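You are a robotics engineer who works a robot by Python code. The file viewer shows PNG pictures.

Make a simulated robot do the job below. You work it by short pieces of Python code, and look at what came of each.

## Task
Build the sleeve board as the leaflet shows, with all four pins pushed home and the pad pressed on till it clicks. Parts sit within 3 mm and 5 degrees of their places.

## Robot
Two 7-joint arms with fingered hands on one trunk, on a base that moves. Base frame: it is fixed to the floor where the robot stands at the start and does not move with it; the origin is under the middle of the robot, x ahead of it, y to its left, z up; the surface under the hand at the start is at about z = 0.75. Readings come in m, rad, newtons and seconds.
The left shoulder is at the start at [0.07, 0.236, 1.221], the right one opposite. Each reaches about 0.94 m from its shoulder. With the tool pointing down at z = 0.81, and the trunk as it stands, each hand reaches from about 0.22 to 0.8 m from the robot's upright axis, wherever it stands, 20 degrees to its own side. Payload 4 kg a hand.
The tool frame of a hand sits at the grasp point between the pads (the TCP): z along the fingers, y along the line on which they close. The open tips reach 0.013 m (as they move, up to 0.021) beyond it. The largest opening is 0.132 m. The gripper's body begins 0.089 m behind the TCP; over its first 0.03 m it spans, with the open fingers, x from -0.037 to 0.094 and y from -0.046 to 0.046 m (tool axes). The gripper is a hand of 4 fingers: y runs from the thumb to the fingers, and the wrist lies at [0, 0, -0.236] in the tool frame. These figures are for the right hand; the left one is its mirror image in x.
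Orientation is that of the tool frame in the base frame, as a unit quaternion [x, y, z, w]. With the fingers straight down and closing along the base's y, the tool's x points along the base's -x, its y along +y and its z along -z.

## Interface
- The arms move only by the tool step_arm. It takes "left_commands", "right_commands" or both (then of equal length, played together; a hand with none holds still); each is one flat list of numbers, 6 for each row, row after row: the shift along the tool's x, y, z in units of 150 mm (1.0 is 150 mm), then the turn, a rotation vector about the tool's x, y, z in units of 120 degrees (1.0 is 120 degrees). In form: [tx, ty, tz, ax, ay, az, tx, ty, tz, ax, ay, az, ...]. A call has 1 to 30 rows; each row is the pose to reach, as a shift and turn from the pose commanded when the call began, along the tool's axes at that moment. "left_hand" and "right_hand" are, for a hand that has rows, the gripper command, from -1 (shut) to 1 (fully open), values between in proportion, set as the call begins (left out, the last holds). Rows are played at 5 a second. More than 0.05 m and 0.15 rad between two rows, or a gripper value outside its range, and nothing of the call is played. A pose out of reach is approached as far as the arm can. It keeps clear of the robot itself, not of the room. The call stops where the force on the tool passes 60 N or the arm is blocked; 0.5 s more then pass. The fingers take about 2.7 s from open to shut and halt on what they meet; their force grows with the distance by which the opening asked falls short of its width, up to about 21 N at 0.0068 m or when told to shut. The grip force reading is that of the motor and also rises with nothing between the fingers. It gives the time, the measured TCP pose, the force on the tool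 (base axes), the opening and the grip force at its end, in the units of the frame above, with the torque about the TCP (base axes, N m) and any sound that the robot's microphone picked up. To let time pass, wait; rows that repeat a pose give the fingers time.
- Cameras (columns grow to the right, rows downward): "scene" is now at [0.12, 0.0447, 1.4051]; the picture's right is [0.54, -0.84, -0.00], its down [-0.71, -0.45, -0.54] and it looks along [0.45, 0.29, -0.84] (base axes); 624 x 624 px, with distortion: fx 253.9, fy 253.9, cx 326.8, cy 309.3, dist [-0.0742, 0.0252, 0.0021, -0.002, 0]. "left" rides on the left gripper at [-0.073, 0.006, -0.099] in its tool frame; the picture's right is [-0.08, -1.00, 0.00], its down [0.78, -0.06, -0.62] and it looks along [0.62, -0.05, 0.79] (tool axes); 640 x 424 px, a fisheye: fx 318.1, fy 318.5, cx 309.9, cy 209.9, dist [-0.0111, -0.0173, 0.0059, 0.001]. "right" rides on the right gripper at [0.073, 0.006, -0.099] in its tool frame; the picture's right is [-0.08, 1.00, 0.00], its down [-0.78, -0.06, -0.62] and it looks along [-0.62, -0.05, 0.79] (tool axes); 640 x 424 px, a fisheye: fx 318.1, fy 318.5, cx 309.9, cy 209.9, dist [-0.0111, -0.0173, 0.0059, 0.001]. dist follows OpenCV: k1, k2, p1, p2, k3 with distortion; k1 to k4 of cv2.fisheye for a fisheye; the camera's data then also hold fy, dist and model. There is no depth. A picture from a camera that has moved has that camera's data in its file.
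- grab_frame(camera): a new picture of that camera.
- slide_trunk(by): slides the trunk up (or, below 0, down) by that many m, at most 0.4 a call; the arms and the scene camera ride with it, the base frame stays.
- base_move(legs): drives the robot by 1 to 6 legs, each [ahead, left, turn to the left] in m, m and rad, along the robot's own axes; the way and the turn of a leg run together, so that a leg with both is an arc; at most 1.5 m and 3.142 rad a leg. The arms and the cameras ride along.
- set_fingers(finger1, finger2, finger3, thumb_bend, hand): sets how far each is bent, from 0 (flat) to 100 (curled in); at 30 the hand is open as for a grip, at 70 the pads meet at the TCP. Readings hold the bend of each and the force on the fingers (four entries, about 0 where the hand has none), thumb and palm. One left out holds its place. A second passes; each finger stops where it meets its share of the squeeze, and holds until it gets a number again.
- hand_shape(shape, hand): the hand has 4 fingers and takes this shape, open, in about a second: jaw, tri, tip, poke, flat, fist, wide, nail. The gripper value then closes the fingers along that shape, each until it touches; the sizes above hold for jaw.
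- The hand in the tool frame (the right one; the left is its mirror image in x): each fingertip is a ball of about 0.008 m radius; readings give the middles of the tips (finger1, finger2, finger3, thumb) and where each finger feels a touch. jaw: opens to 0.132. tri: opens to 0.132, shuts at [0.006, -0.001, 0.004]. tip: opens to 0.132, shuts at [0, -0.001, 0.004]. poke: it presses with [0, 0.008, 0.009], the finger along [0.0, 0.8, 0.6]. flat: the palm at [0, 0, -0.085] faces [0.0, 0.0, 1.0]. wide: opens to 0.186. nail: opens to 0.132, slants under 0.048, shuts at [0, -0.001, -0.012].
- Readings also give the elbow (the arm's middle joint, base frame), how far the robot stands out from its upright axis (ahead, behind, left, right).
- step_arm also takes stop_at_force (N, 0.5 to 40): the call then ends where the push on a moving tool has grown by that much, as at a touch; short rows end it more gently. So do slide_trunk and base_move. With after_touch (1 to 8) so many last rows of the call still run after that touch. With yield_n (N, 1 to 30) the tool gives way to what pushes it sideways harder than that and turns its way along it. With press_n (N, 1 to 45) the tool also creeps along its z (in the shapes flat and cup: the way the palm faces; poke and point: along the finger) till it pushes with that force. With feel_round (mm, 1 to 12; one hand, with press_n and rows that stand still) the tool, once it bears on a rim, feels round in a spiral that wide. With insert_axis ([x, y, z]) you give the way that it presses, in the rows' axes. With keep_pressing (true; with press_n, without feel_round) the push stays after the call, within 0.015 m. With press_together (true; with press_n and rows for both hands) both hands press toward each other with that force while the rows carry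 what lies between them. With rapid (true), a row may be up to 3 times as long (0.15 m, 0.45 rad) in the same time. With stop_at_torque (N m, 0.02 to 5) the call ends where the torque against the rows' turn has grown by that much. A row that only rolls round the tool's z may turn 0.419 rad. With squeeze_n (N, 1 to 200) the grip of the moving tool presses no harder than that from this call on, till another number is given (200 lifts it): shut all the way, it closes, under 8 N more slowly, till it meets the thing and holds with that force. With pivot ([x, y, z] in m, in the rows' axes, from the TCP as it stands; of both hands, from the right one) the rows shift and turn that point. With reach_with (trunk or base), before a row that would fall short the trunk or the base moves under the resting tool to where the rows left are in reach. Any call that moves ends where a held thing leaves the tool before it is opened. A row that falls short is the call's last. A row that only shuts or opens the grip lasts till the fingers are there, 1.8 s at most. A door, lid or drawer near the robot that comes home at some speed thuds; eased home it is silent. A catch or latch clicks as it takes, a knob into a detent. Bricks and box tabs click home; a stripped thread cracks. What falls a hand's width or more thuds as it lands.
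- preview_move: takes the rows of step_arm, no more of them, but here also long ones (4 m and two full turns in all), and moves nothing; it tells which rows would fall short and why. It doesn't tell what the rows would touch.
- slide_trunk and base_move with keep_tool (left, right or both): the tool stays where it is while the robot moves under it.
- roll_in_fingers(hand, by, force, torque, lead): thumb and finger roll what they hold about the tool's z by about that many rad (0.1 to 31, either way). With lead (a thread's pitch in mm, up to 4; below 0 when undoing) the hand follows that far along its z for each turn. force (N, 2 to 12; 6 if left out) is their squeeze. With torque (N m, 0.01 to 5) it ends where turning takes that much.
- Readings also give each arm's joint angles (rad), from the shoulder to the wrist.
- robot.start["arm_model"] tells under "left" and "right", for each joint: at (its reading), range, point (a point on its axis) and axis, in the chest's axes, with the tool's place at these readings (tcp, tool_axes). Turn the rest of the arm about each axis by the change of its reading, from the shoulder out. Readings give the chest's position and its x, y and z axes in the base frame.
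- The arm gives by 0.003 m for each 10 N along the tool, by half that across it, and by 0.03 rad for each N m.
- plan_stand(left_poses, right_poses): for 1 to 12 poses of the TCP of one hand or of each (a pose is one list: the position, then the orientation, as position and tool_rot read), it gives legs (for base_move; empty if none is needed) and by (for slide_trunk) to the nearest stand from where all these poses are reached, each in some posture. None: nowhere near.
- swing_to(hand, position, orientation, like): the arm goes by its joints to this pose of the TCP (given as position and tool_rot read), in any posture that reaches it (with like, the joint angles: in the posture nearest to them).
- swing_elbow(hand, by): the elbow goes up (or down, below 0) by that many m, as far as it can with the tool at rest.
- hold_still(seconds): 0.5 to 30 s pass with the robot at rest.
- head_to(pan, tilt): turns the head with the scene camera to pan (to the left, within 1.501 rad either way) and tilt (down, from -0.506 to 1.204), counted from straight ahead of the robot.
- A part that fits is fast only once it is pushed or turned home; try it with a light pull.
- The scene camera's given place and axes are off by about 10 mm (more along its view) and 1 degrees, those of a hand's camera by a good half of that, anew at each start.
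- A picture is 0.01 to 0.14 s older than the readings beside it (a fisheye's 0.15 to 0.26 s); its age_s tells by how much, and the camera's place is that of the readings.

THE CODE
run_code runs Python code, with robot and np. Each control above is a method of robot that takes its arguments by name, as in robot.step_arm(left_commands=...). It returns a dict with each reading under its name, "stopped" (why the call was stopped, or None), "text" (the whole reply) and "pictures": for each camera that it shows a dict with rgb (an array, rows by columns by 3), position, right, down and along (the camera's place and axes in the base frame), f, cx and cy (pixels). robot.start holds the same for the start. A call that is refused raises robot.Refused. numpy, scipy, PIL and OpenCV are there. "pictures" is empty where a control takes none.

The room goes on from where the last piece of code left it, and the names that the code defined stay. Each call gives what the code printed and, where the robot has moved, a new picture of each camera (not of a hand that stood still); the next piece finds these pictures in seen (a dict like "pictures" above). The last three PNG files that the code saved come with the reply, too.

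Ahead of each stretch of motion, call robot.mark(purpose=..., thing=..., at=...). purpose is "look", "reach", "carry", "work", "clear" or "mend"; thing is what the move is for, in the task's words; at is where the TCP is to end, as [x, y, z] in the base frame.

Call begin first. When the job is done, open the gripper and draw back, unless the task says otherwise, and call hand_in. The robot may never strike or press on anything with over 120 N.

Request:
begin()

```text
The code runs in /workdir/runs/start0.
time: 0.0
left_position: [0.3945, 0.3991, 1.0304]
left_tool_rot: [0.0, 1.0, -0.002, 0.0]
left_ft_force: [0.0, -0.3, 0.4]
left_torque: [0.01, 0.03, 0.0]
left_finger_gap: 0.132
left_gripper_force: 0.0
left_shape: jaw
left_bend: [30.0, 30.0, 30.0, 30.0]
left_finger forces: [0.0, 0.1, 0.1, 0.0, 0.1, 0.1]
left_fingertips: [[-0.0223, 0.0738, 0.0046], [0.0014, 0.0738, 0.0054], [0.0225, 0.0741, 0.0052], [0.0004, -0.0758, 0.0043]]
left_joint angles: [-0.175, 2.173, 0.22, 2.204, -1.197, 0.469, -2.295]
left_elbow: [0.1353, 0.5174, 1.4171]
right_position: [0.5565, 0.0617, 1.0608]
right_tool_rot: [0.0, 1.0, -0.002, -0.001]
right_ft_force: [0.0, 0.6, -1.1]
right_torque: [-0.01, 0.06, 0.05]
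right_finger_gap: 0.1318
right_gripper_force: 0.0
right_shape: jaw
right_bend: [30.0, 30.0, 30.0, 30.0]
right_finger forces: [0.0, 0.0, 0.1, 0.0, 0.0, 0.1]
right_fingertips: [[0.0234, 0.0743, 0.0046], [0.0003, 0.0738, 0.0057], [-0.0234, 0.0743, 0.0052], [0.0002, -0.0756, 0.0042]]
right_joint angles: [2.059, -0.091, -1.862, 1.175, -1.461, 0.574, 1.225]
right_elbow: [0.3761, -0.1728, 1.3689]
trunk travel left (down, up): [-0.7, 0.24]
robot x, y, heading: [0.0024, 0.001, -0.001]
stands out: [0.608, 0.288, 0.606, 0.296]
chest position: [0.0035, 0.0025, 1.221]
chest axes: [[1.0, 0.0, -0.0032], [0.0, 1.0, -0.0019], [0.0032, 0.0019, 1.0]]
head pan, tilt: [0.569, 1.0]
at 0 s; pictures: scene, right, left
```

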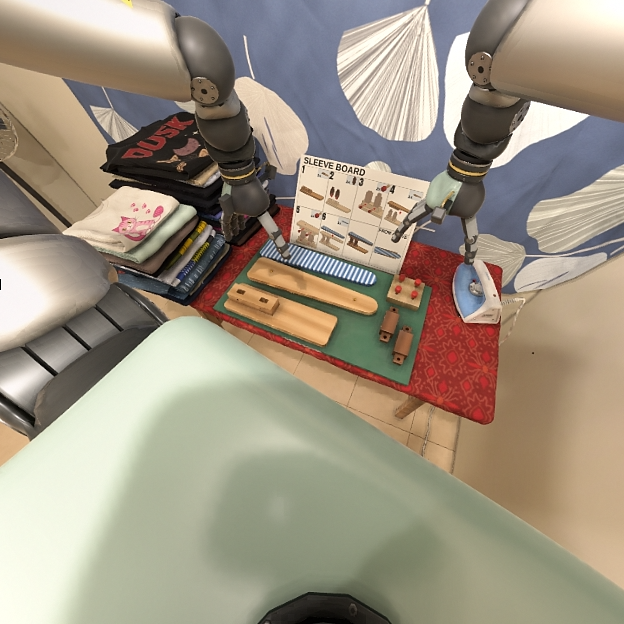

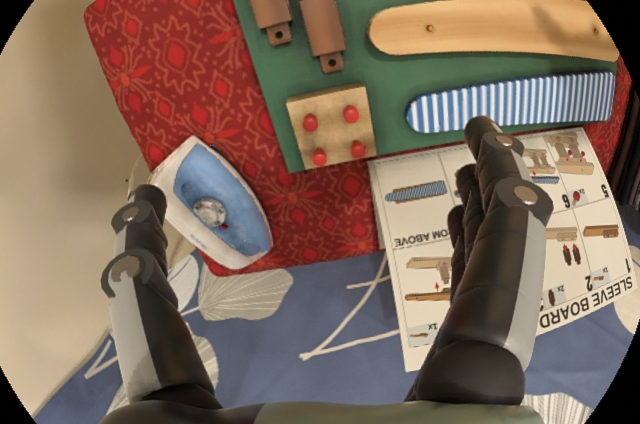

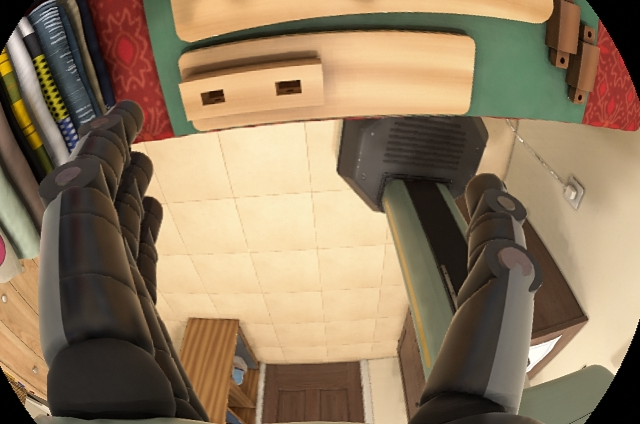

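```python
import cv2, os
from PIL import Image
st=robot.start
print(st.keys())
P=st['pictures']
for k,v in P.items():
    print(k,{a:(b if a!='rgb' else b.shape) for a,b in v.items()})
def crop(p,box,s,name):
    im=Image.fromarray(p['rgb']).crop(box)
    im=im.resize((int(im.width*s),int(im.height*s)),Image.BICUBIC); im.save(name)
crop(P['scene'],(280,145,440,285),7,'a.png')
crop(P['scene'],(200,220,440,400),5,'b.png')
im=Image.fromarray(P['right']['rgb']).crop((360,110,640,380)).rotate(180).resize((1120,1080),Image.BICUBIC); im.save('c.png')
print(st['arm_model'])
```

```text
dict_keys(['stopped', 'text', 'time', 'left_position', 'left_tool_rot', 'left_ft_force', 'left_torque', 'left_finger_gap', 'left_gripper_force', 'left_shape', 'left_bend', 'left_finger forces', 'left_fingertips', 'left_joint angles', 'left_elbow', 'right_position', 'right_tool_rot', 'right_ft_force', 'right_torque', 'right_finger_gap', 'right_gripper_force', 'right_shape', 'right_bend', 'right_finger forces', 'right_fingertips', 'right_joint angles', 'right_elbow', 'trunk travel left (down, up)', 'robot x, y, heading', 'stands out', 'chest position', 'chest axes', 'head pan, tilt', 'pictures', 'arm_model'])
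scene {'position': array([0.12  , 0.0447, 1.4051]), 'right': array([ 5.394e-01, -8.420e-01, -1.000e-04]), 'down': array([-0.71  , -0.4547, -0.5377]), 'along': array([ 0.4528,  0.2901, -0.8431]), 'f': 253.9, 'cx': 326.8, 'cy': 309.3, 'fy': 253.9, 'dist': array([-0.0742,  0.0252,  0.0021, -0.002 ,  0.    ]), 'model': 'radial', 'age_s': 0.049, 'rgb': (624, 624, 3)}
right {'position': array([0.4825, 0.0661, 1.1594]), 'right': array([ 7.82e-02,  9.97e-01, -6.00e-04]), 'down': array([ 0.7861, -0.0613,  0.615 ]), 'along': array([ 0.6131, -0.0486, -0.7885]), 'f': 318.1, 'cx': 309.9, 'cy': 209.9, 'fy': 318.5, 'dist': array([-0.0111, -0.0173,  0.0059,  0.001 ]), 'model': 'fisheye', 'age_s': 0.226, 'rgb': (424, 640, 3)}
left {'position': array([0.4681, 0.4023, 1.1287]), 'right': array([ 0.0769, -0.997 ,  0.0017]), 'down': array([-0.7854, -0.0596,  0.6161]), 'along': array([-0.6141, -0.0488, -0.7878]), 'f': 318.1, 'cx': 309.9, 'cy': 209.9, 'fy': 318.5, 'dist': array([-0.0111, -0.0173,  0.0059,  0.001 ]), 'model': 'fisheye', 'age_s': 0.224, 'rgb': (424, 640, 3)}
{'left': {'at': [-0.17383, 2.17276, 0.22009, 2.20505, -1.19817, 0.46914, -2.29528], 'range': [[-1.15192, 2.96706], [-0.40143, 2.56563], [-2.56563, 2.56563], [0.03491, 2.51327], [-1.46608, 1.46608], [-2.00713, 2.00713], [-3.00197, 3.00197]], 'point': [[0.0661, 0.1599, 0.0008], [0.0661, 0.2332, 0.0009], [0.0761, 0.319, 0.0593], [0.1306, 0.5152, 0.1957], [0.3595, 0.3692, 0.1197], [0.3865, 0.3929, 0.0499], [0.3868, 0.393, -0.0051]], 'axis': [[0.0, -1.0, -0.0019], [0.9855, 0.0003, -0.1698], [-0.0961, -0.8232, -0.5596], [0.0786, 0.5541, -0.8287], [-0.6654, -0.5898, -0.4575], [-0.6627, 0.7489, -0.0015], [-0.0055, -0.0029, 1.0]], 'slides': [False, False, False, False, False, False, False], 'tcp': [0.3878, 0.3936, -0.1864], 'tool_axes':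 [[-1.0, 0.0, -0.0055], [0.0, 1.0, 0.0029], [0.0055, 0.0029, -1.0]]}, 'right': {'at': [2.05896, -0.09058, -1.86296, 1.17373, -1.46014, 0.57456, 1.22452], 'range': [[-1.15192, 2.96706], [-0.40143, 2.56563], [-2.56563, 2.56563], [0.03491, 2.51327], [-1.46608, 1.46608], [-2.00713, 2.00713], [-3.00197, 3.00197]], 'point': [[0.0661, -0.1646, 0.0002], [0.0661, -0.2378, 0.0], [0.1576, -0.2285, 0.049], [0.373, -0.1768, 0.1541], [0.5082, 0.0705, 0.1465], [0.5486, 0.0562, 0.0808], [0.5489, 0.0563, 0.0258]], 'axis': [[0.0, -1.0, -0.0019], [0.4719, 0.0017, -0.8817], [0.8781, 0.0896, 0.4701], [-0.4748, 0.2853, 0.8326], [0.7867, -0.2864, 0.5468], [0.3396, 0.9406, 0.0041], [0.0052, 0.0024, -1.0]], 'slides': [False, False, False, False, False, False, False], 'tcp': [0.5499, 0.0567, -0.1555], 'tool_axes': [[-1.0, 0.0003, -0.0052], [0.0002, 1.0, 0.0024], [0.0052, 0.0024, -1.0]]}}
at 0 s; pictures: a.png, b.png, c.png
```

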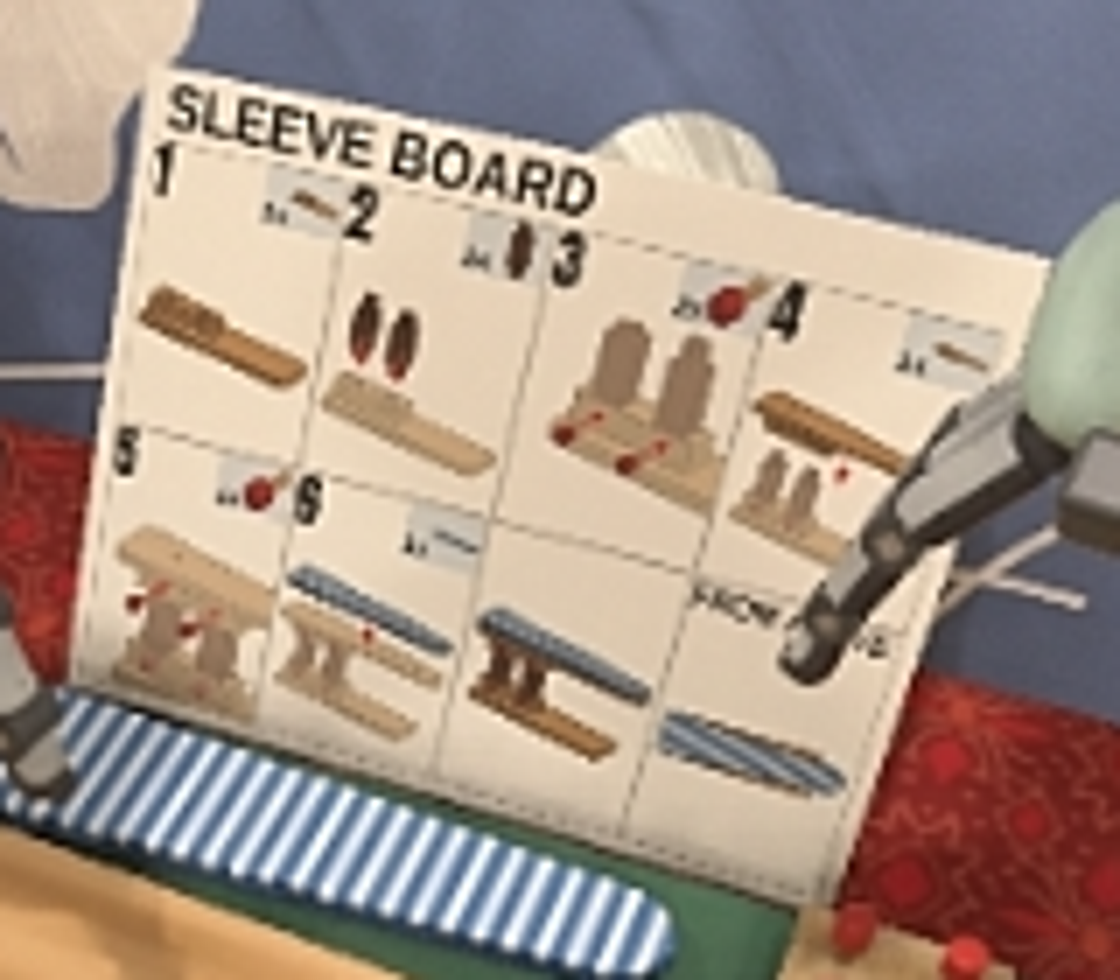

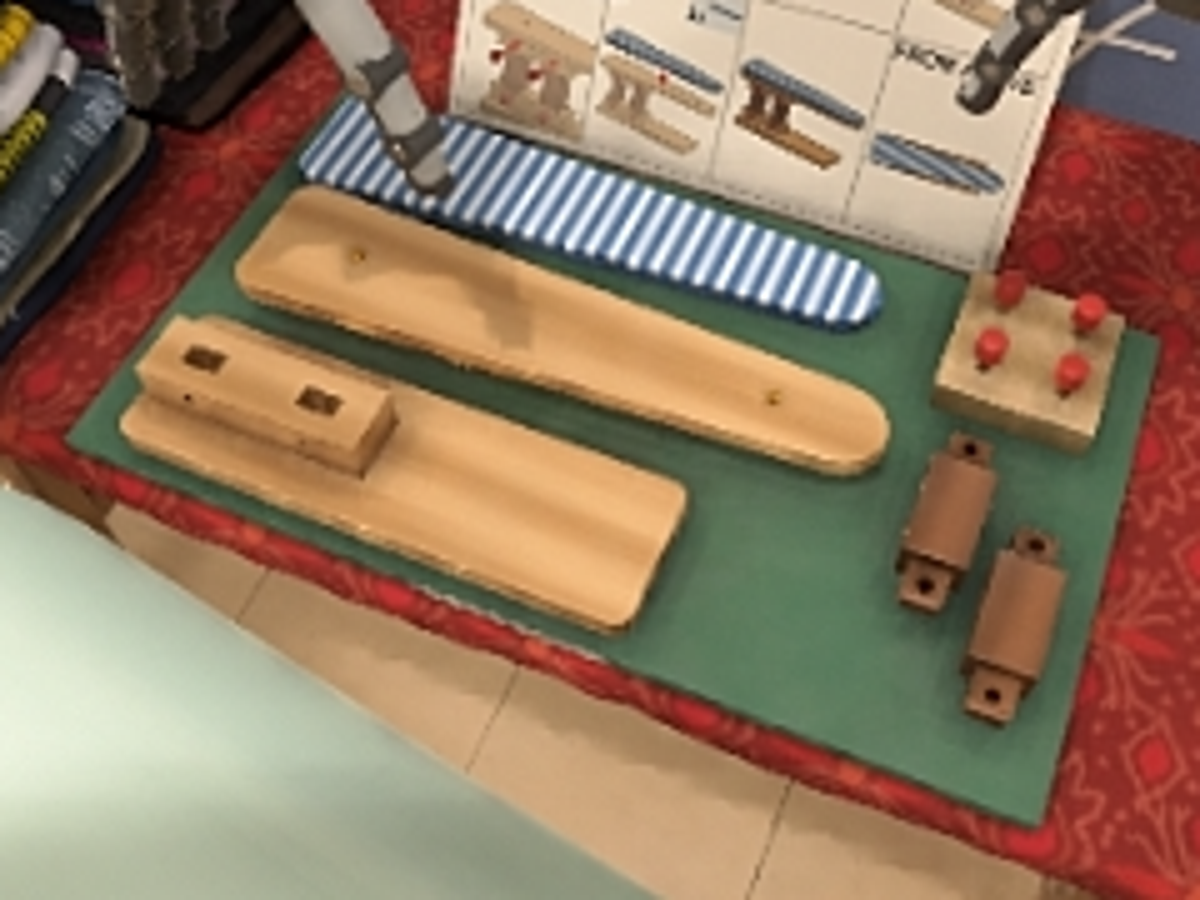

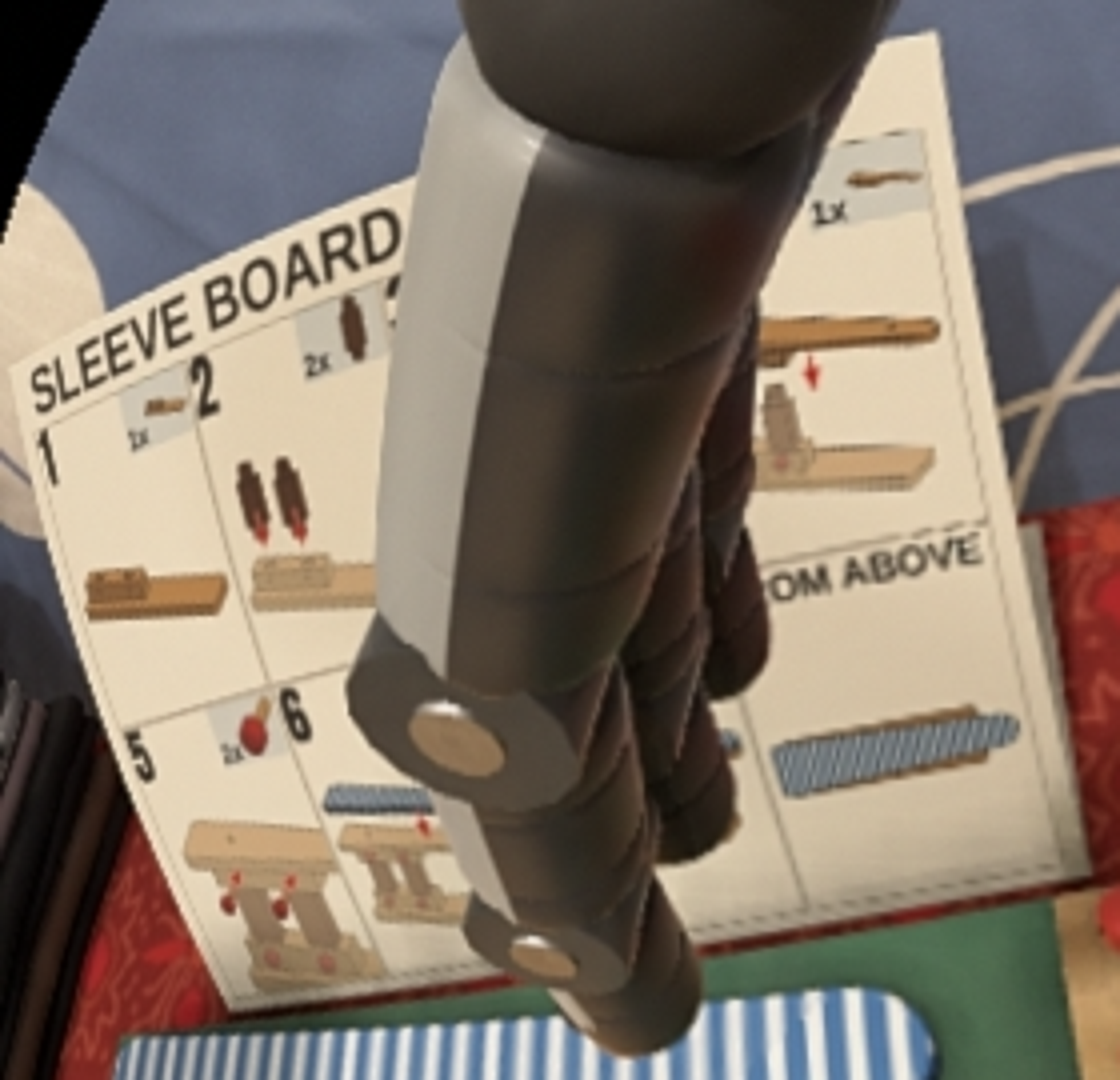

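```python
from scipy.spatial.transform import Rotation as Rot
def Kd(p):
    K=np.array([[p['f'],0,p['cx']],[0,p.get('fy',p['f']),p['cy']],[0,0,1.]])
    return K,np.array(p['dist'],float)
def Rc(p):
    M=np.stack([p['right'],p['down'],p['along']],1)
    u,s,vt=np.linalg.svd(M); return u@vt
def ray(p,uv):
    K,d=Kd(p); pts=np.array(uv,float).reshape(-1,1,2)
    if p['model']=='fisheye': n=cv2.fisheye.undistortPoints(pts,K,d.reshape(4,1))
    else: n=cv2.undistortPointsIter(pts,K,d,None,None,(3,100,1e-9))
    n=n.reshape(-1,2); v=np.c_[n,np.ones(len(n))]@Rc(p).T
    v/=np.linalg.norm(v,axis=1,keepdims=True)
    return v if np.ndim(uv)>1 else v[0]
def proj(p,X):
    K,d=Kd(p); X=np.array(X,float); Y=(X.reshape(-1,3)-p['position'])@Rc(p)
    if p['model']=='fisheye':
        r=np.hypot(Y[:,0],Y[:,1]); th=np.arctan2(r,Y[:,2])
        td=th*(1+d[0]*th**2+d[1]*th**4+d[2]*th**6+d[3]*th**8)
        s=td/np.maximum(r,1e-12)
        o=np.c_[K[0,0]*Y[:,0]*s+K[0,2],K[1,1]*Y[:,1]*s+K[1,2]]
    else:
        o=cv2.projectPoints(Y.reshape(-1,1,3),np.zeros(3),np.zeros(3),K,d)[0].reshape(-1,2)
    return o if X.ndim>1 else o[0]
def onz(p,uv,z):
    v=ray(p,uv); 
    if v.ndim==1: return p['position']+v*(z-p['position'][2])/v[2]
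    return p['position']+v*((z-p['position'][2])/v[:,2])[:,None]
def tri(obs):
    A=np.zeros((3,3));b=np.zeros(3)
    for p,uv in obs:
        v=ray(p,uv); M=np.eye(3)-np.outer(v,v); A+=M; b+=M@p['position']
    X=np.linalg.solve(A,b)
    return X,[np.round(proj(p,X)-uv,1) for p,uv in obs]
from PIL import ImageDraw
def crop(p,box,s,name,pts=None,grid=True,lines=None):
    im=Image.fromarray(p['rgb']).crop(box)
    im=im.resize((int(im.width*s),int(im.height*s)),Image.BICUBIC)
    d=ImageDraw.Draw(im)
    f=lambda u,v:((u-box[0]+.5)*s,(v-box[1]+.5)*s)
    if grid:
        stp=10 if s>=4 else 20
        for u in range((box[0]//stp+1)*stp,box[2],stp):
            x=f(u,0)[0]; d.line([(x,0),(x,8)],fill=(255,255,0)); d.text((x-8,9),str(u),fill=(255,255,0))
        for v in range((box[1]//stp+1)*stp,box[3],stp):
            y=f(0,v)[1]; d.line([(0,y),(8,y)],fill=(255,255,0)); d.text((10,y-5),str(v),fill=(255,255,0))
    if pts is not None:
        for X in pts:
            uv=proj(p,X) if len(X)==3 else X
            x,y=f(*uv); d.ellipse([x-2,y-2,x+2,y+2],outline=(0,255,255))
    if lines is not None:
        for L in lines:
            L=np.array(L); Q=np.concatenate([np.linspace(L[i],L[i+1],12) for i in range(len(L)-1)])
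            d.line([f(*uv) for uv in proj(p,Q)],fill=(0,255,255))
    im.save(name)
def ortho(p,z,x0,x1,y0,y1,res,name=None):
    # top view: up = +x, right = -y
    xs=np.arange(x1,x0,-res); ys=np.arange(y1,y0,-res)
    Yg,Xg=np.meshgrid(ys,xs)
    uv=proj(p,np.c_[Xg.ravel(),Yg.ravel(),np.full(Xg.size,z)]).astype(np.float32)
    im=cv2.remap(p['rgb'],uv[:,0].reshape(Xg.shape),uv[:,1].reshape(Xg.shape),cv2.INTER_CUBIC)
    im=Image.fromarray(im); d=ImageDraw.Draw(im)
    stp=0.05 if res>0.0003 else 0.01
    for y in np.arange(np.ceil(y0/stp)*stp,y1,stp):
        u=(y1-y)/res; d.line([(u,0),(u,8)],fill=(255,255,0)); d.text((u-10,9),'%.2f'%y,fill=(255,255,0))
    for x in np.arange(np.ceil(x0/stp)*stp,x1,stp):
        v=(x1-x)/res; d.line([(0,v),(8,v)],fill=(255,255,0)); d.text((10,v-5),'%.2f'%x,fill=(255,255,0))
    if name: im.save(name)
    return im
P0=P
crop(P['left'],(160,0,400,140),5,'a.png')
crop(P['right'],(230,0,470,190),5,'b.png')
crop(P['left'],(440,0,640,140),6,'c.png')
```

```text
at 0 s; pictures: a.png, b.png, c.png
```

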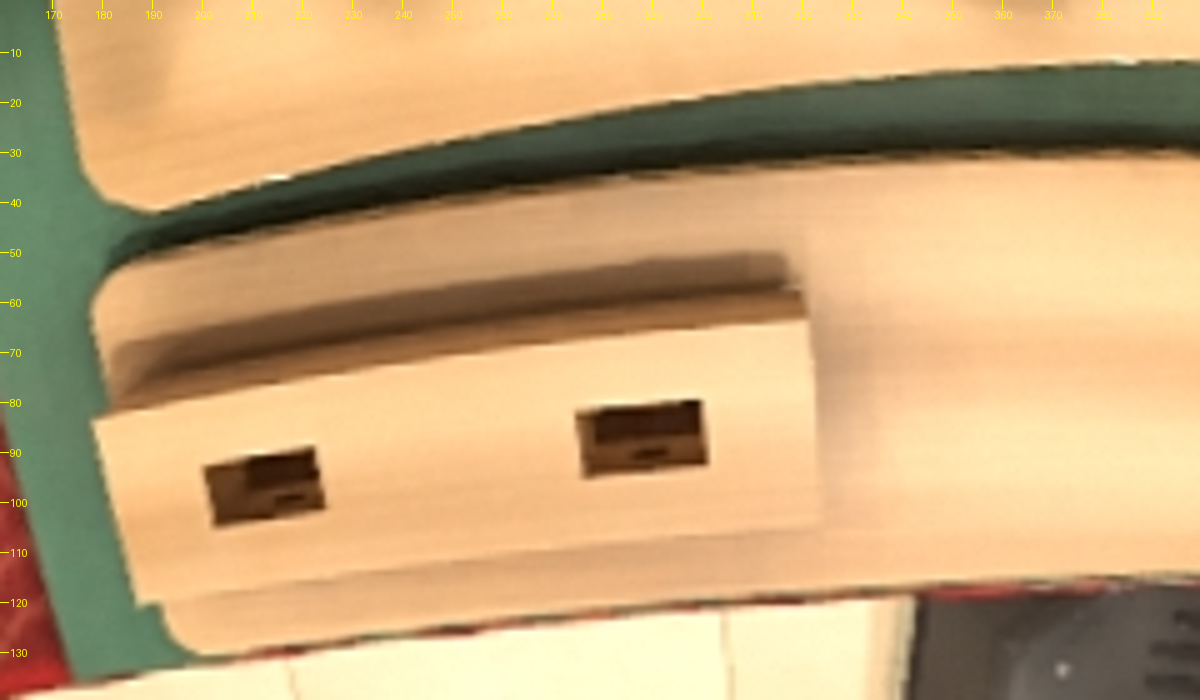

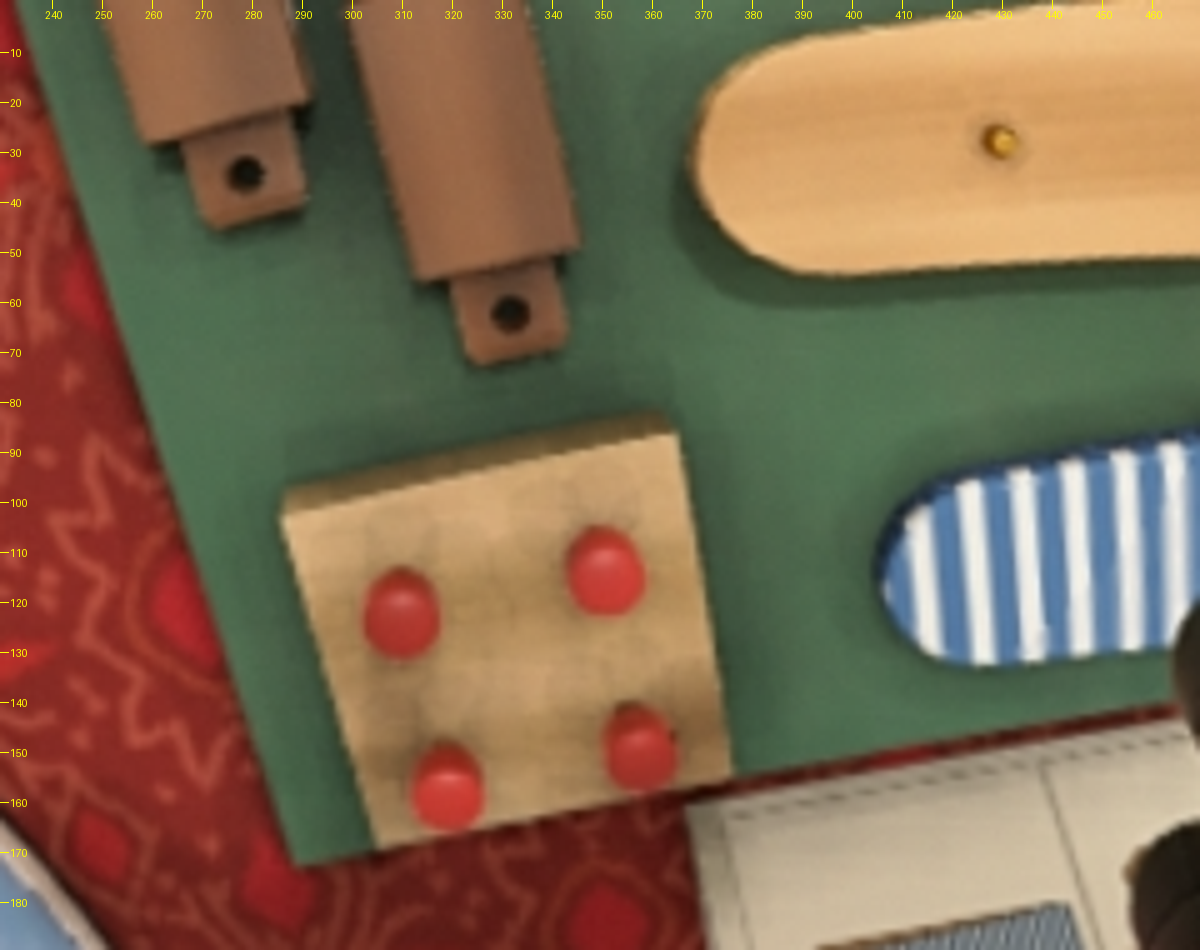

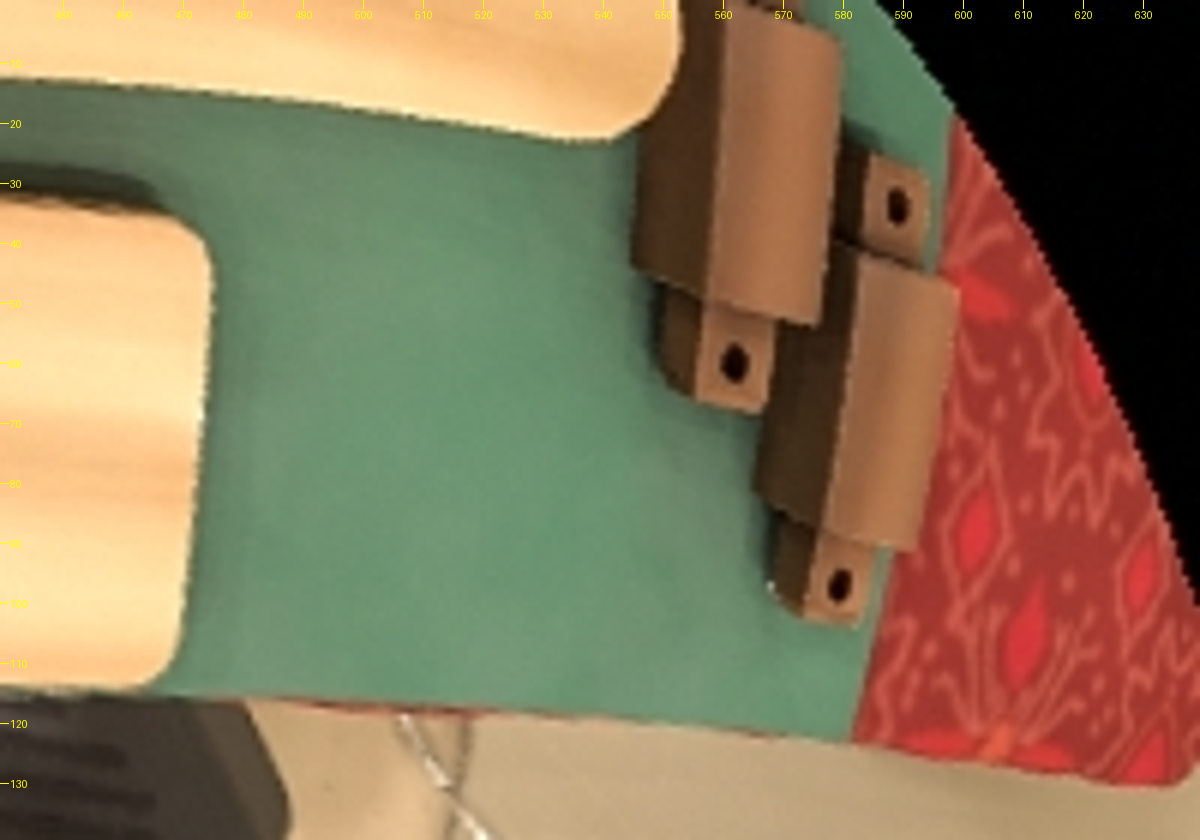

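```python
crop(P['scene'],(215,265,305,335),12,'a.png')
crop(P['scene'],(350,265,440,385),10,'b.png')
ims=[ortho(P[k],0.755,0.33,0.85,-0.1,0.65,0.001) for k in ('scene','right','left')]
W=Image.new('RGB',(1500,1040)); 
W.paste(ims[0],(0,0));W.paste(ims[1],(750,0));W.paste(ims[2],(0,520)); W.save('c.png')
```

```text
at 0 s; pictures: a.png, b.png, c.png
```

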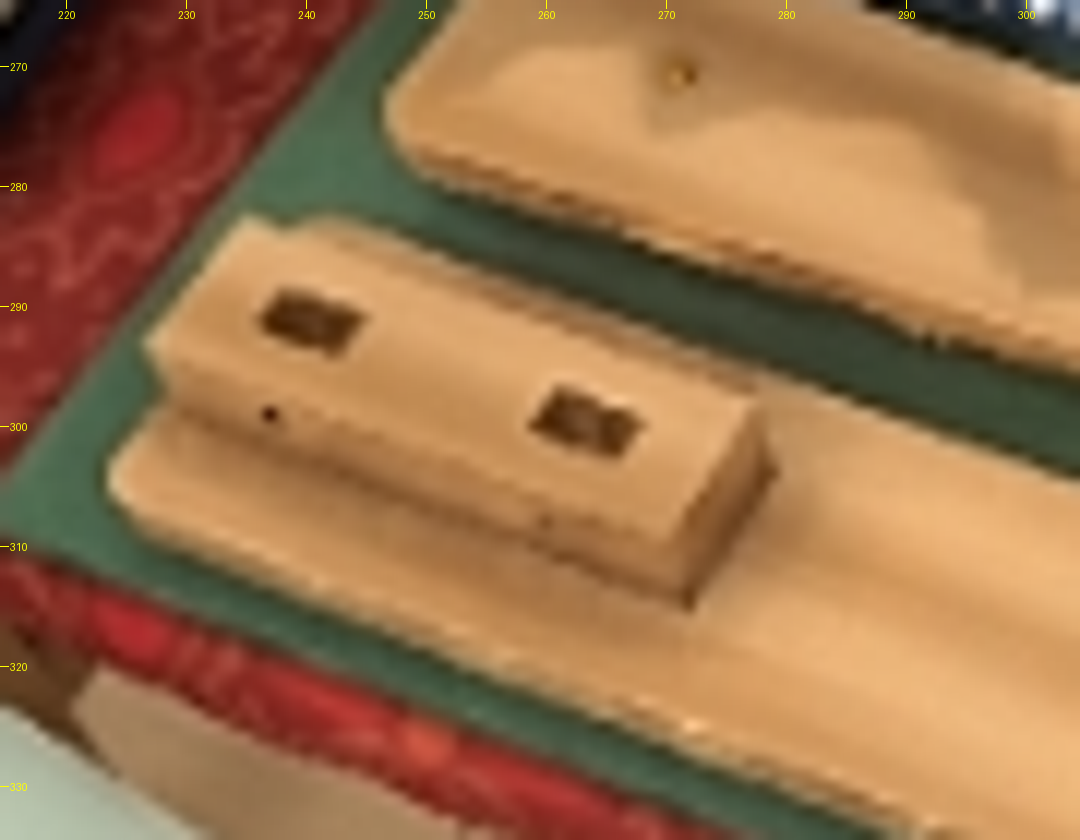

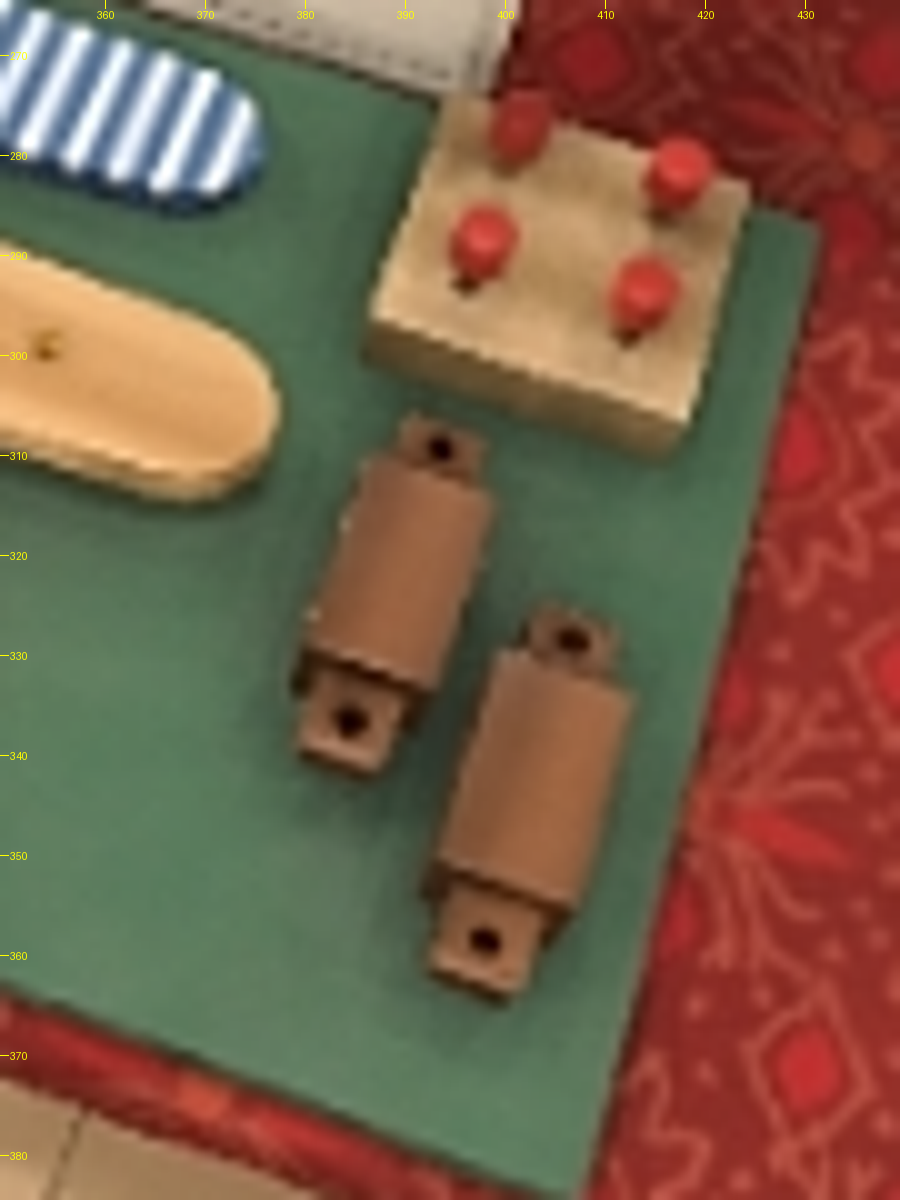

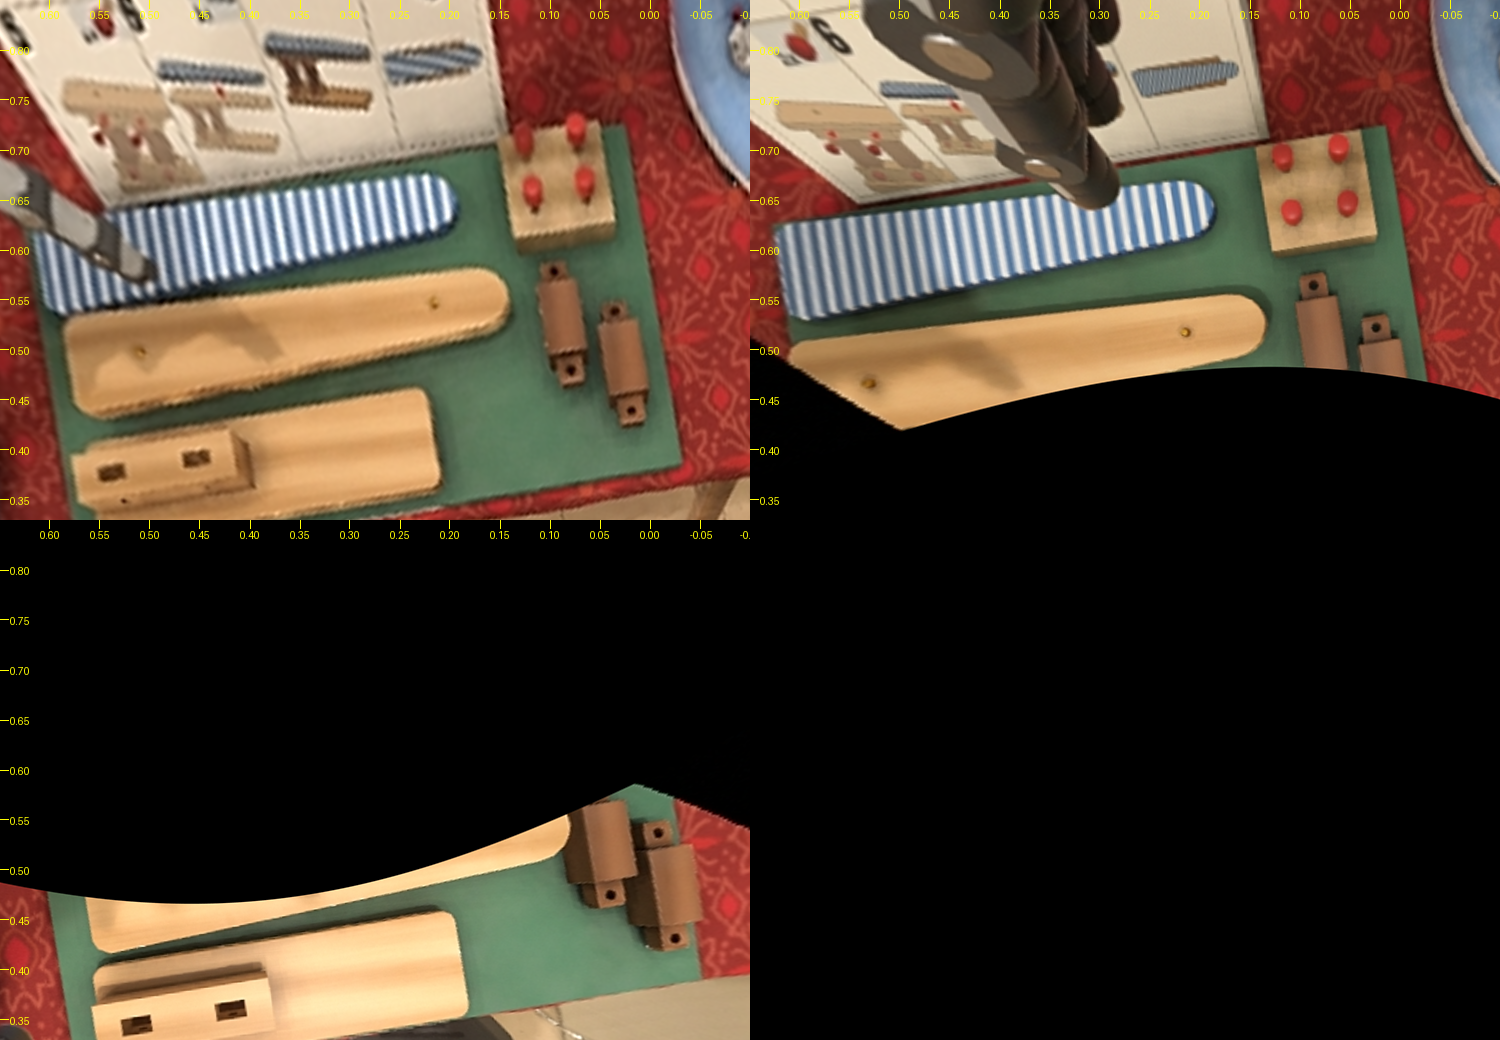

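```python
np.set_printoptions(precision=4,suppress=True,linewidth=160)
S,L,Rr=P['scene'],P['left'],P['right']
F={'m1':[(S,(240.4,291.2)),(L,(212.3,96.9))],'m2':[(S,(263.3,299.6)),(L,(287.8,87.1))],
'bBL':[(S,(235,282.3)),(L,(178,83.8))],'bFL':[(S,(226.3,293.3)),(L,(186.4,120.6))],'bFR':[(S,(270.5,309.7)),(L,(323.8,104.2))],'bBR':[(S,(277.3,297.8)),(L,(321,63.2))],
'Afar':[(S,(393.5,309.3)),(Rr,(331.6,62.3))],'Anear':[(S,(384.5,336.5)),(L,(561.9,59.9))],
'Bfar':[(S,(406.6,328.4)),(Rr,(278.6,34.3)),(L,(589,33.7))],'BfarLR':[(Rr,(278.6,34.3)),(L,(589,33.7))],'Bnear':[(S,(398,358.6)),(L,(579.4,96.8))],
'stud2':[(S,(354,299)),(Rr,(429.8,27.8))],
'p_farL':[(S,(401.5,276.8)),(Rr,(357.6,150))],'p_farR':[(S,(417.4,281.4)),(Rr,(319,158))],'p_nL':[(S,(397.7,288.3)),(Rr,(350.6,115))],'p_nR':[(S,(413.9,293.4)),(Rr,(309.8,123))],
'matFarR':[(S,(431.5,287.2)),(Rr,(288.8,172.4))],'matNearR':[(S,(408,385)),(L,(581.5,123))],
'hNL':[(S,(386.5,296)),(Rr,(365,86))],'hNR':[(S,(418.5,306.8)),(Rr,(285.6,103))]}
for k,o in F.items(): print(k,*tri(o))
```

```text
m1 [0.3597 0.5011 0.8024] [array([0.6, 0.1]), array([-1.2,  0.9])]
m2 [0.3728 0.4199 0.806 ] [array([1.1, 0. ]), array([-2.5,  1.8])]
bBL [0.376  0.5406 0.8011] [array([0.3, 0.1]), array([-0.7,  0.5])]
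bFL [0.3313 0.5339 0.8011] [array([0.2, 0.1]), array([-0.3,  0.2])]
bFR [0.3569 0.3806 0.8065] [array([ 1., -0.]), array([-2. ,  1.5])]
bBR [0.4003 0.3887 0.8067] [array([ 1.5, -0.1]), array([-3.4,  2.6])]
Afar [0.5588 0.0898 0.784 ] [array([1.5, 0.7]), array([ 3.9, -0.4])]
Anear [0.4699 0.0757 0.7862] [array([ 1.9, -1.4]), array([-3.3,  2.3])]
Bfar [0.5235 0.0318 0.7875] [array([ 2.4, -0.5]), array([4., 3.]), array([-2.5,  4.3])]
BfarLR [0.5255 0.0281 0.7873] [array([1., 5.]), array([-0.8,  3.9])]
Bnear [0.4307 0.0176 0.7867] [array([ 2. , -1.4]), array([-3.1,  2. ])]
stud2 [0.5144 0.2013 0.8026] [array([0.8, 0.9]), array([3. , 0.8])]
p_farL [0.6707 0.1169 0.8001] [array([1.4, 0.8]), array([3.9, 0. ])]
p_farR [0.6707 0.0673 0.813 ] [array([1.7, 0.4]), array([ 4., -1.])]
p_nL [0.6215 0.1086 0.8018] [array([1.5, 0.8]), array([ 4.1, -0.1])]
p_nR [0.6239 0.0595 0.8114] [array([1.7, 0.5]), array([ 4.1, -1. ])]
matFarR [0.7102 0.0225 0.7749] [array([1.6, 0.1]), array([ 3.1, -1.5])]
matNearR [ 0.3892 -0.0351  0.7651] [array([ 2. , -1.3]), array([-2.8,  1.7])]
hNL [0.5913 0.1284 0.7827] [array([1.1, 0.7]), array([3.3, 0.1])]
hNR [0.6032 0.0311 0.7909] [array([1.5, 0.3]), array([ 3.3, -1.1])]
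at 0 s; pictures: none, as the robot has not moved
```

```python
from scipy.spatial.transform import Slerp
from scipy.interpolate import CubicSpline
Z=np.array([0,0,1.])
def axes(a):
    a=np.radians(a); return np.array([np.cos(a),np.sin(a),0]),np.array([-np.sin(a),np.cos(a),0])
def ori(yaw,pitch=0,roll=0):
    # tool down, y along w; pitch swings the fingers to +v, roll swings them to +w
    v,w=axes(yaw); R0=Rot.from_matrix(np.stack([-v,w,-Z],1))
    return Rot.from_rotvec(np.radians(roll)*v)*Rot.from_rotvec(-np.radians(pitch)*w)*R0
last=st
def meas(h,r=None):
    r=r or last; return np.array(r[h+'_position']),Rot.from_quat(r[h+'_tool_rot'])
cmd={h:meas(h) for h in('left','right')}
def torows(h,poses):
    p0,R0=cmd[h]; out=[]
    for p,R in poses:
        out+=list(R0.inv().apply(np.array(p)-p0)/0.15)+list((R0.inv()*R).as_rotvec()/np.radians(120))
    return [float(x) for x in out]
def prev(h,poses):
    r=robot.preview_move(**{h+'_commands':torows(h,poses)}); print(r['text']); return r
a0=9.3
v,w=axes(a0)
prev('left',[((0.50,0.30,0.98),ori(a0))])
prev('left',[((0.40,0.45,0.95),ori(a0,45)),((0.36,0.50,0.88),ori(a0,90)),((0.36,0.50,0.835),ori(a0,90)),((0.373,0.42,0.835),ori(a0,90)),((0.30,0.41,0.79),ori(a0,90)),((0.28,0.49,0.79),ori(a0,90)),((0.28,0.49,0.89),ori(a0,90))])
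prev('right',[((0.36,-0.15,0.97),ori(a0,0,45)),((0.40,0.27,0.85),ori(a0,0,45)),((0.40,0.27,0.78),ori(a0,0,45)),((0.40,0.27,0.98),ori(a0,0,45)),((0.37,0.46,0.94),ori(a0,0,45))])
q=lambda p,R:list(p)+list(R.as_quat())
print(robot.plan_stand(left_poses=[q((0.514,0.083,0.77),ori(a0)),q((0.477,0.024,0.77),ori(a0)),q((0.67,0.06,0.81),ori(a0)),q((0.36,0.5,0.835),ori(a0,90)),q((0.3,0.41,0.79),ori(a0,90)),q((0.37,0.39,0.97),ori(a0+90))])['text'])
```

```text
every row is in reach
left fingertips at the last pose, as now bent (base frame): [[0.509, 0.374, 0.975], [0.487, 0.371, 0.975], [0.464, 0.367, 0.975], [0.511, 0.223, 0.976]]
left hand would fall short: row 1, 2, 3, 4, 5, 6, 7 (row 1: joint 4 at its end (1 is at the shoulder); short by 0.03 m and 0.262 rad; another posture of the arm reaches the last pose; with reach_with the robot looks for a place from which the rows are in reach)
left fingertips at the last pose, as now bent (base frame): [[0.272, 0.562, 0.914], [0.272, 0.562, 0.891], [0.272, 0.562, 0.868], [0.295, 0.414, 0.891]]
right hand would fall short: row 5 (row 5: joint 2 at its end (1 is at the shoulder); short by 0.029 m and 0.0 rad; no clear posture reaches the last pose from here; it does with the base 0.071 m ahead and 0.071 to the left; it does with the tool turned by [0.524, 0.087, 0.0] rad about the base axes; with reach_with the robot looks for a place from which the rows are in reach)
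right fingertips at the last pose, as now bent (base frame): [[0.337, 0.51, 0.991], [0.36, 0.513, 0.991], [0.383, 0.517, 0.991], [0.377, 0.409, 0.886]]
legs: [[0.075, -0.075, 0.0], [0.0, 0.0, -0.262]]
by: 0.0
at 0 s; pictures: scene
```

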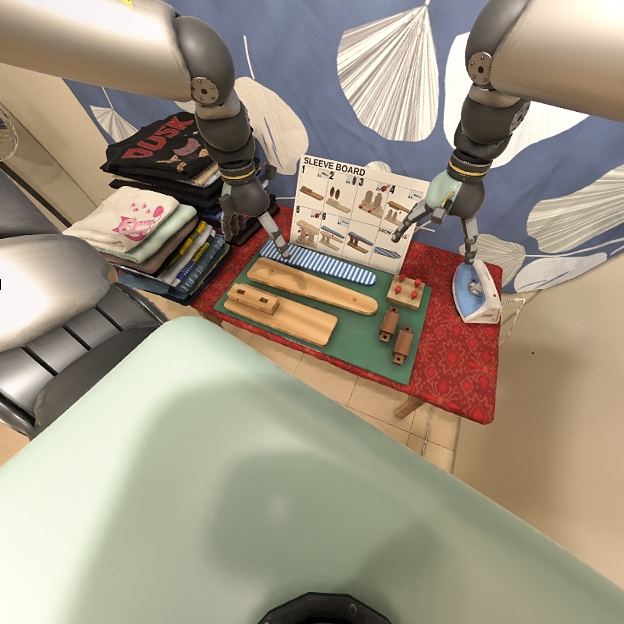

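```python
AM=st['arm_model']
from scipy.optimize import least_squares
def fk(h,qv,full=False):
    m=AM[h]; R=np.eye(3); t=np.zeros(3); pts=[]; axs=[]
    for i in range(7):
        a=np.array(m['axis'][i]); a=a/np.linalg.norm(a); p=np.array(m['point'][i])
        pts.append(R@p+t); axs.append(R@a)
        Ri=cv2.Rodrigues(a*(qv[i]-m['at'][i]))[0]
        t=R@(p-Ri@p)+t; R=R@Ri
    T=np.array(m['tool_axes']).T
    if full: return R@np.array(m['tcp'])+t,R@T,np.array(pts),np.array(axs)
    return R@np.array(m['tcp'])+t,R@T
for h in('left','right'):
    print(h,fk(h,st[h+'_joint angles']))
    p,R,pts,axs=fk(h,np.zeros(7),True); print(p,R,pts,axs,sep='\n')
```

```text
left (array([ 0.3881,  0.3936, -0.1866]), array([[-1.    , -0.0006,  0.0056],
       [-0.0006,  1.    ,  0.0024],
       [-0.0056,  0.0024, -1.    ]]))
[ 0.0691  0.235  -0.9414]
[[-0.      1.      0.0032]
 [ 1.     -0.      0.0019]
 [ 0.0019  0.0032 -1.    ]]
[[ 0.0661  0.1599  0.0008]
 [ 0.0661  0.2332  0.0009]
 [ 0.0664  0.2335 -0.1034]
 [ 0.0986  0.2339 -0.3463]
 [ 0.068   0.2344 -0.6266]
 [ 0.0683  0.2346 -0.7051]
 [ 0.0685  0.2347 -0.7601]]
[[ 0.     -1.     -0.0019]
 [ 1.     -0.      0.0032]
 [-0.0031 -0.0019  1.    ]
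 [ 0.     -1.     -0.0018]
 [ 1.     -0.      0.0032]
 [-0.0001 -1.     -0.0019]
 [-0.0032 -0.0019  1.    ]]
right (array([ 0.5493,  0.0569, -0.1555]), array([[-1.    , -0.0007,  0.0051],
       [-0.0006,  1.    ,  0.0016],
       [-0.0051,  0.0016, -1.    ]]))
[ 0.069  -0.236  -0.9422]
[[ 0.      1.      0.0031]
 [ 1.      0.      0.002 ]
 [ 0.002   0.0031 -1.    ]]
[[ 0.0661 -0.1646  0.0002]
 [ 0.066  -0.2378  0.0001]
 [ 0.0664 -0.2376 -0.1041]
 [ 0.0985 -0.2371 -0.3472]
 [ 0.068  -0.2366 -0.6275]
 [ 0.0683 -0.2365 -0.7059]
 [ 0.0685 -0.2363 -0.7609]]
[[ 0.     -1.     -0.0019]
 [-1.      0.     -0.0033]
 [ 0.0032  0.0019 -1.    ]
 [ 0.     -1.     -0.002 ]
 [-1.     -0.     -0.0032]
 [ 0.     -1.     -0.0019]
 [ 0.0031  0.002  -1.    ]]
at 0 s; pictures: none, as the robot has not moved
```

```python
import time
def rod(a,t):
    K=np.array([[0,-a[2],a[1]],[a[2],0,-a[0]],[-a[1],a[0],0]]); return np.eye(3)+np.sin(t)*K+(1-np.cos(t))*K@K
LIM={h:np.array(AM[h]['range']) for h in AM}
OFF=np.array([0.0035,0.002,-0.003])
def ik(h,p,R,q0,stand=(0,0,0,0),it=60,center=0.15):
    sx,sy,th,dz=stand; Rb=rod(Z,th)
    pc=Rb.T@(np.array(p)-np.array([0.0035+sx,0.0025+sy,1.221+dz]))-OFF; Rt=Rb.T@R.as_matrix()
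    q=np.array(q0,float); lo,hi=LIM[h].T; mid=(lo+hi)/2; hw=(hi-lo)/2
    for k in range(it):
        t,Rm,pts,axs=fk(h,q,True)
        e=np.r_[pc-t,0.3*cv2.Rodrigues(Rt@Rm.T)[0].ravel()]
        J=np.vstack([np.cross(axs,t-pts).T,0.3*axs.T])
        Ji=J.T@np.linalg.inv(J@J.T+1e-4*np.eye(6))
        g=-np.exp(-(hi-q)/0.2)+np.exp(-(q-lo)/0.2)
        dq=Ji@e+(np.eye(7)-Ji@J)@g*center*(k<it-5)
        n=np.abs(dq).max()
        if n>0.3: dq*=0.3/n
        q=np.clip(q+dq,lo,hi)
    return q,np.linalg.norm(e),np.minimum(hi-q,q-lo).min(),Rb@(pts[3]+OFF)+np.array([0.0035+sx,0.0025+sy,1.221+dz])
qL=st['left_joint angles']; qR=st['right_joint angles']
PL={'postA':((0.514,0.083,0.77),ori(a0)),'postB':((0.477,0.024,0.77),ori(a0)),'pinfar':((0.67,0.06,0.81),ori(a0)),
'ins1':((0.36,0.5,0.835),ori(a0,90)),'ins2':((0.373,0.42,0.87),ori(a0,90)),'ins2_60':((0.373,0.42,0.87),ori(a0,60)),'pinlo':((0.29,0.41,0.79),ori(a0,90)),'pinlo45':((0.29,0.41,0.79),ori(a0,45)),'pinhi':((0.29,0.41,0.89),ori(a0,90)),'top':((0.37,0.39,0.97),ori(a0-90)),'top2':((0.37,0.39,0.97),ori(a0+90))}
rng=np.random.default_rng(0)
def best(h,p,R,stand,n=4):
    b=None
    for k in range(n):
        q0=st[h+'_joint angles'] if k==0 else rng.uniform(*LIM[h].T)*0.7
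        q,e,m,el=ik(h,p,R,q0,stand)
        sc=m-100*max(e-0.001,0)
        if b is None or sc>b[0]: b=(sc,q,e,m,el)
    return b
t0=time.time()
for stand in [(0,0,0,0),(0,0,0,0.12)]:
    print(stand)
    for k,(p,R) in PL.items():
        b=best('left',p,R,stand); print(k,np.round(b[1],2),round(b[2],3),round(b[3],2),b[4])
print(time.time()-t0)
```

```text
(0, 0, 0, 0)
postA [-1.15  2.57  0.84  1.77 -0.84  0.08 -1.53] 0.214 0.0 [0.359  0.407  1.3248]
postB [-1.15  2.57  0.92  1.86 -0.88  0.01 -1.36] 0.256 0.0 [0.359  0.4057 1.3268]
pinfar [ 1.58 -0.09 -2.19  0.69 -1.15  0.47 -2.1 ] 0.0 0.31 [0.4171 0.1821 1.2038]
ins1 [-0.85  1.11 -0.5   1.85  1.31  0.12  2.57] 0.0 0.16 [-0.0346  0.5428  1.0887]
ins2 [-0.81 -0.13  0.59  2.17 -0.34  0.26  1.83] 0.0 0.27 [-0.1597  0.2106  0.9606]
ins2_60 [ 0.67 -0.4   1.56  2.48  1.12 -1.97 -0.94] 0.1 0.0 [0.2806 0.1314 0.9595]
pinlo [-0.94  0.74 -0.44  1.87  1.15  0.4   2.31] 0.0 0.21 [-0.1255  0.4614  1.0396]
pinlo45 [-0.85 -0.1   0.82  2.42 -0.87 -0.56  2.2 ] 0.0 0.09 [-0.1732  0.2252  0.9722]
pinhi [-1.02 -0.26  0.68  2.26 -0.43  0.43  1.86] 0.0 0.14 [-0.203   0.1672  1.0178]
top [-0.22  2.13  0.11  2.31 -1.09  0.3   2.65] 0.0 0.2 [0.1447 0.5297 1.3957]
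top2 [-0.22  2.16  0.09  2.31 -1.05  0.31 -0.49] 0.0 0.2 [0.1455 0.5244 1.4038]
(0, 0, 0, 0.12)
postA [ 0.26 -0.08 -0.49  1.37  0.71 -1.66  1.52] 0.0 0.33 [0.1885 0.1975 1.0123]
postB [ 0.2  -0.08 -0.59  1.45  0.48 -1.67  1.86] 0.0 0.32 [0.1664 0.192  1.006 ]
pinfar [ 0.88 -0.33 -0.05  0.44  0.66 -1.31  1.38] 0.0 0.07 [0.3469 0.1244 1.1549]
ins1 [-0.69  0.61 -0.23  1.45  0.85  0.52  2.48] 0.0 0.46 [-0.0857  0.4326  1.0972]
ins2 [-0.55 -0.24  0.78  1.74 -0.68  0.44  1.51] 0.0 0.16 [-0.085   0.176   1.0342]
ins2_60 [-0.44  1.31 -0.97  2.1   1.06 -0.45  2.5 ] 0.0 0.4 [0.04   0.5666 1.2278]
pinlo [ 0.62  0.04  2.57  1.43  0.72 -2.01 -1.77] 0.151 0.0 [0.2541 0.2687 1.0424]
pinlo45 [-0.25  1.32 -1.33  2.04  0.97 -0.54  2.64] 0.0 0.36 [0.0519 0.5664 1.2242]
pinhi [-0.92  0.67 -0.41  1.79  1.09  0.45  2.32] 0.0 0.23 [-0.1314  0.4437  1.1456]
top [-0.68  2.04  0.22  2.23 -0.95 -0.    2.6 ] 0.0 0.28 [0.1992 0.544  1.4481]
top2 [-0.69  2.03  0.23  2.23 -0.97 -0.   -0.54] 0.0 0.28 [0.1975 0.546  1.4442]
3.9795429706573486
at 0 s; pictures: none, as the robot has not moved
```

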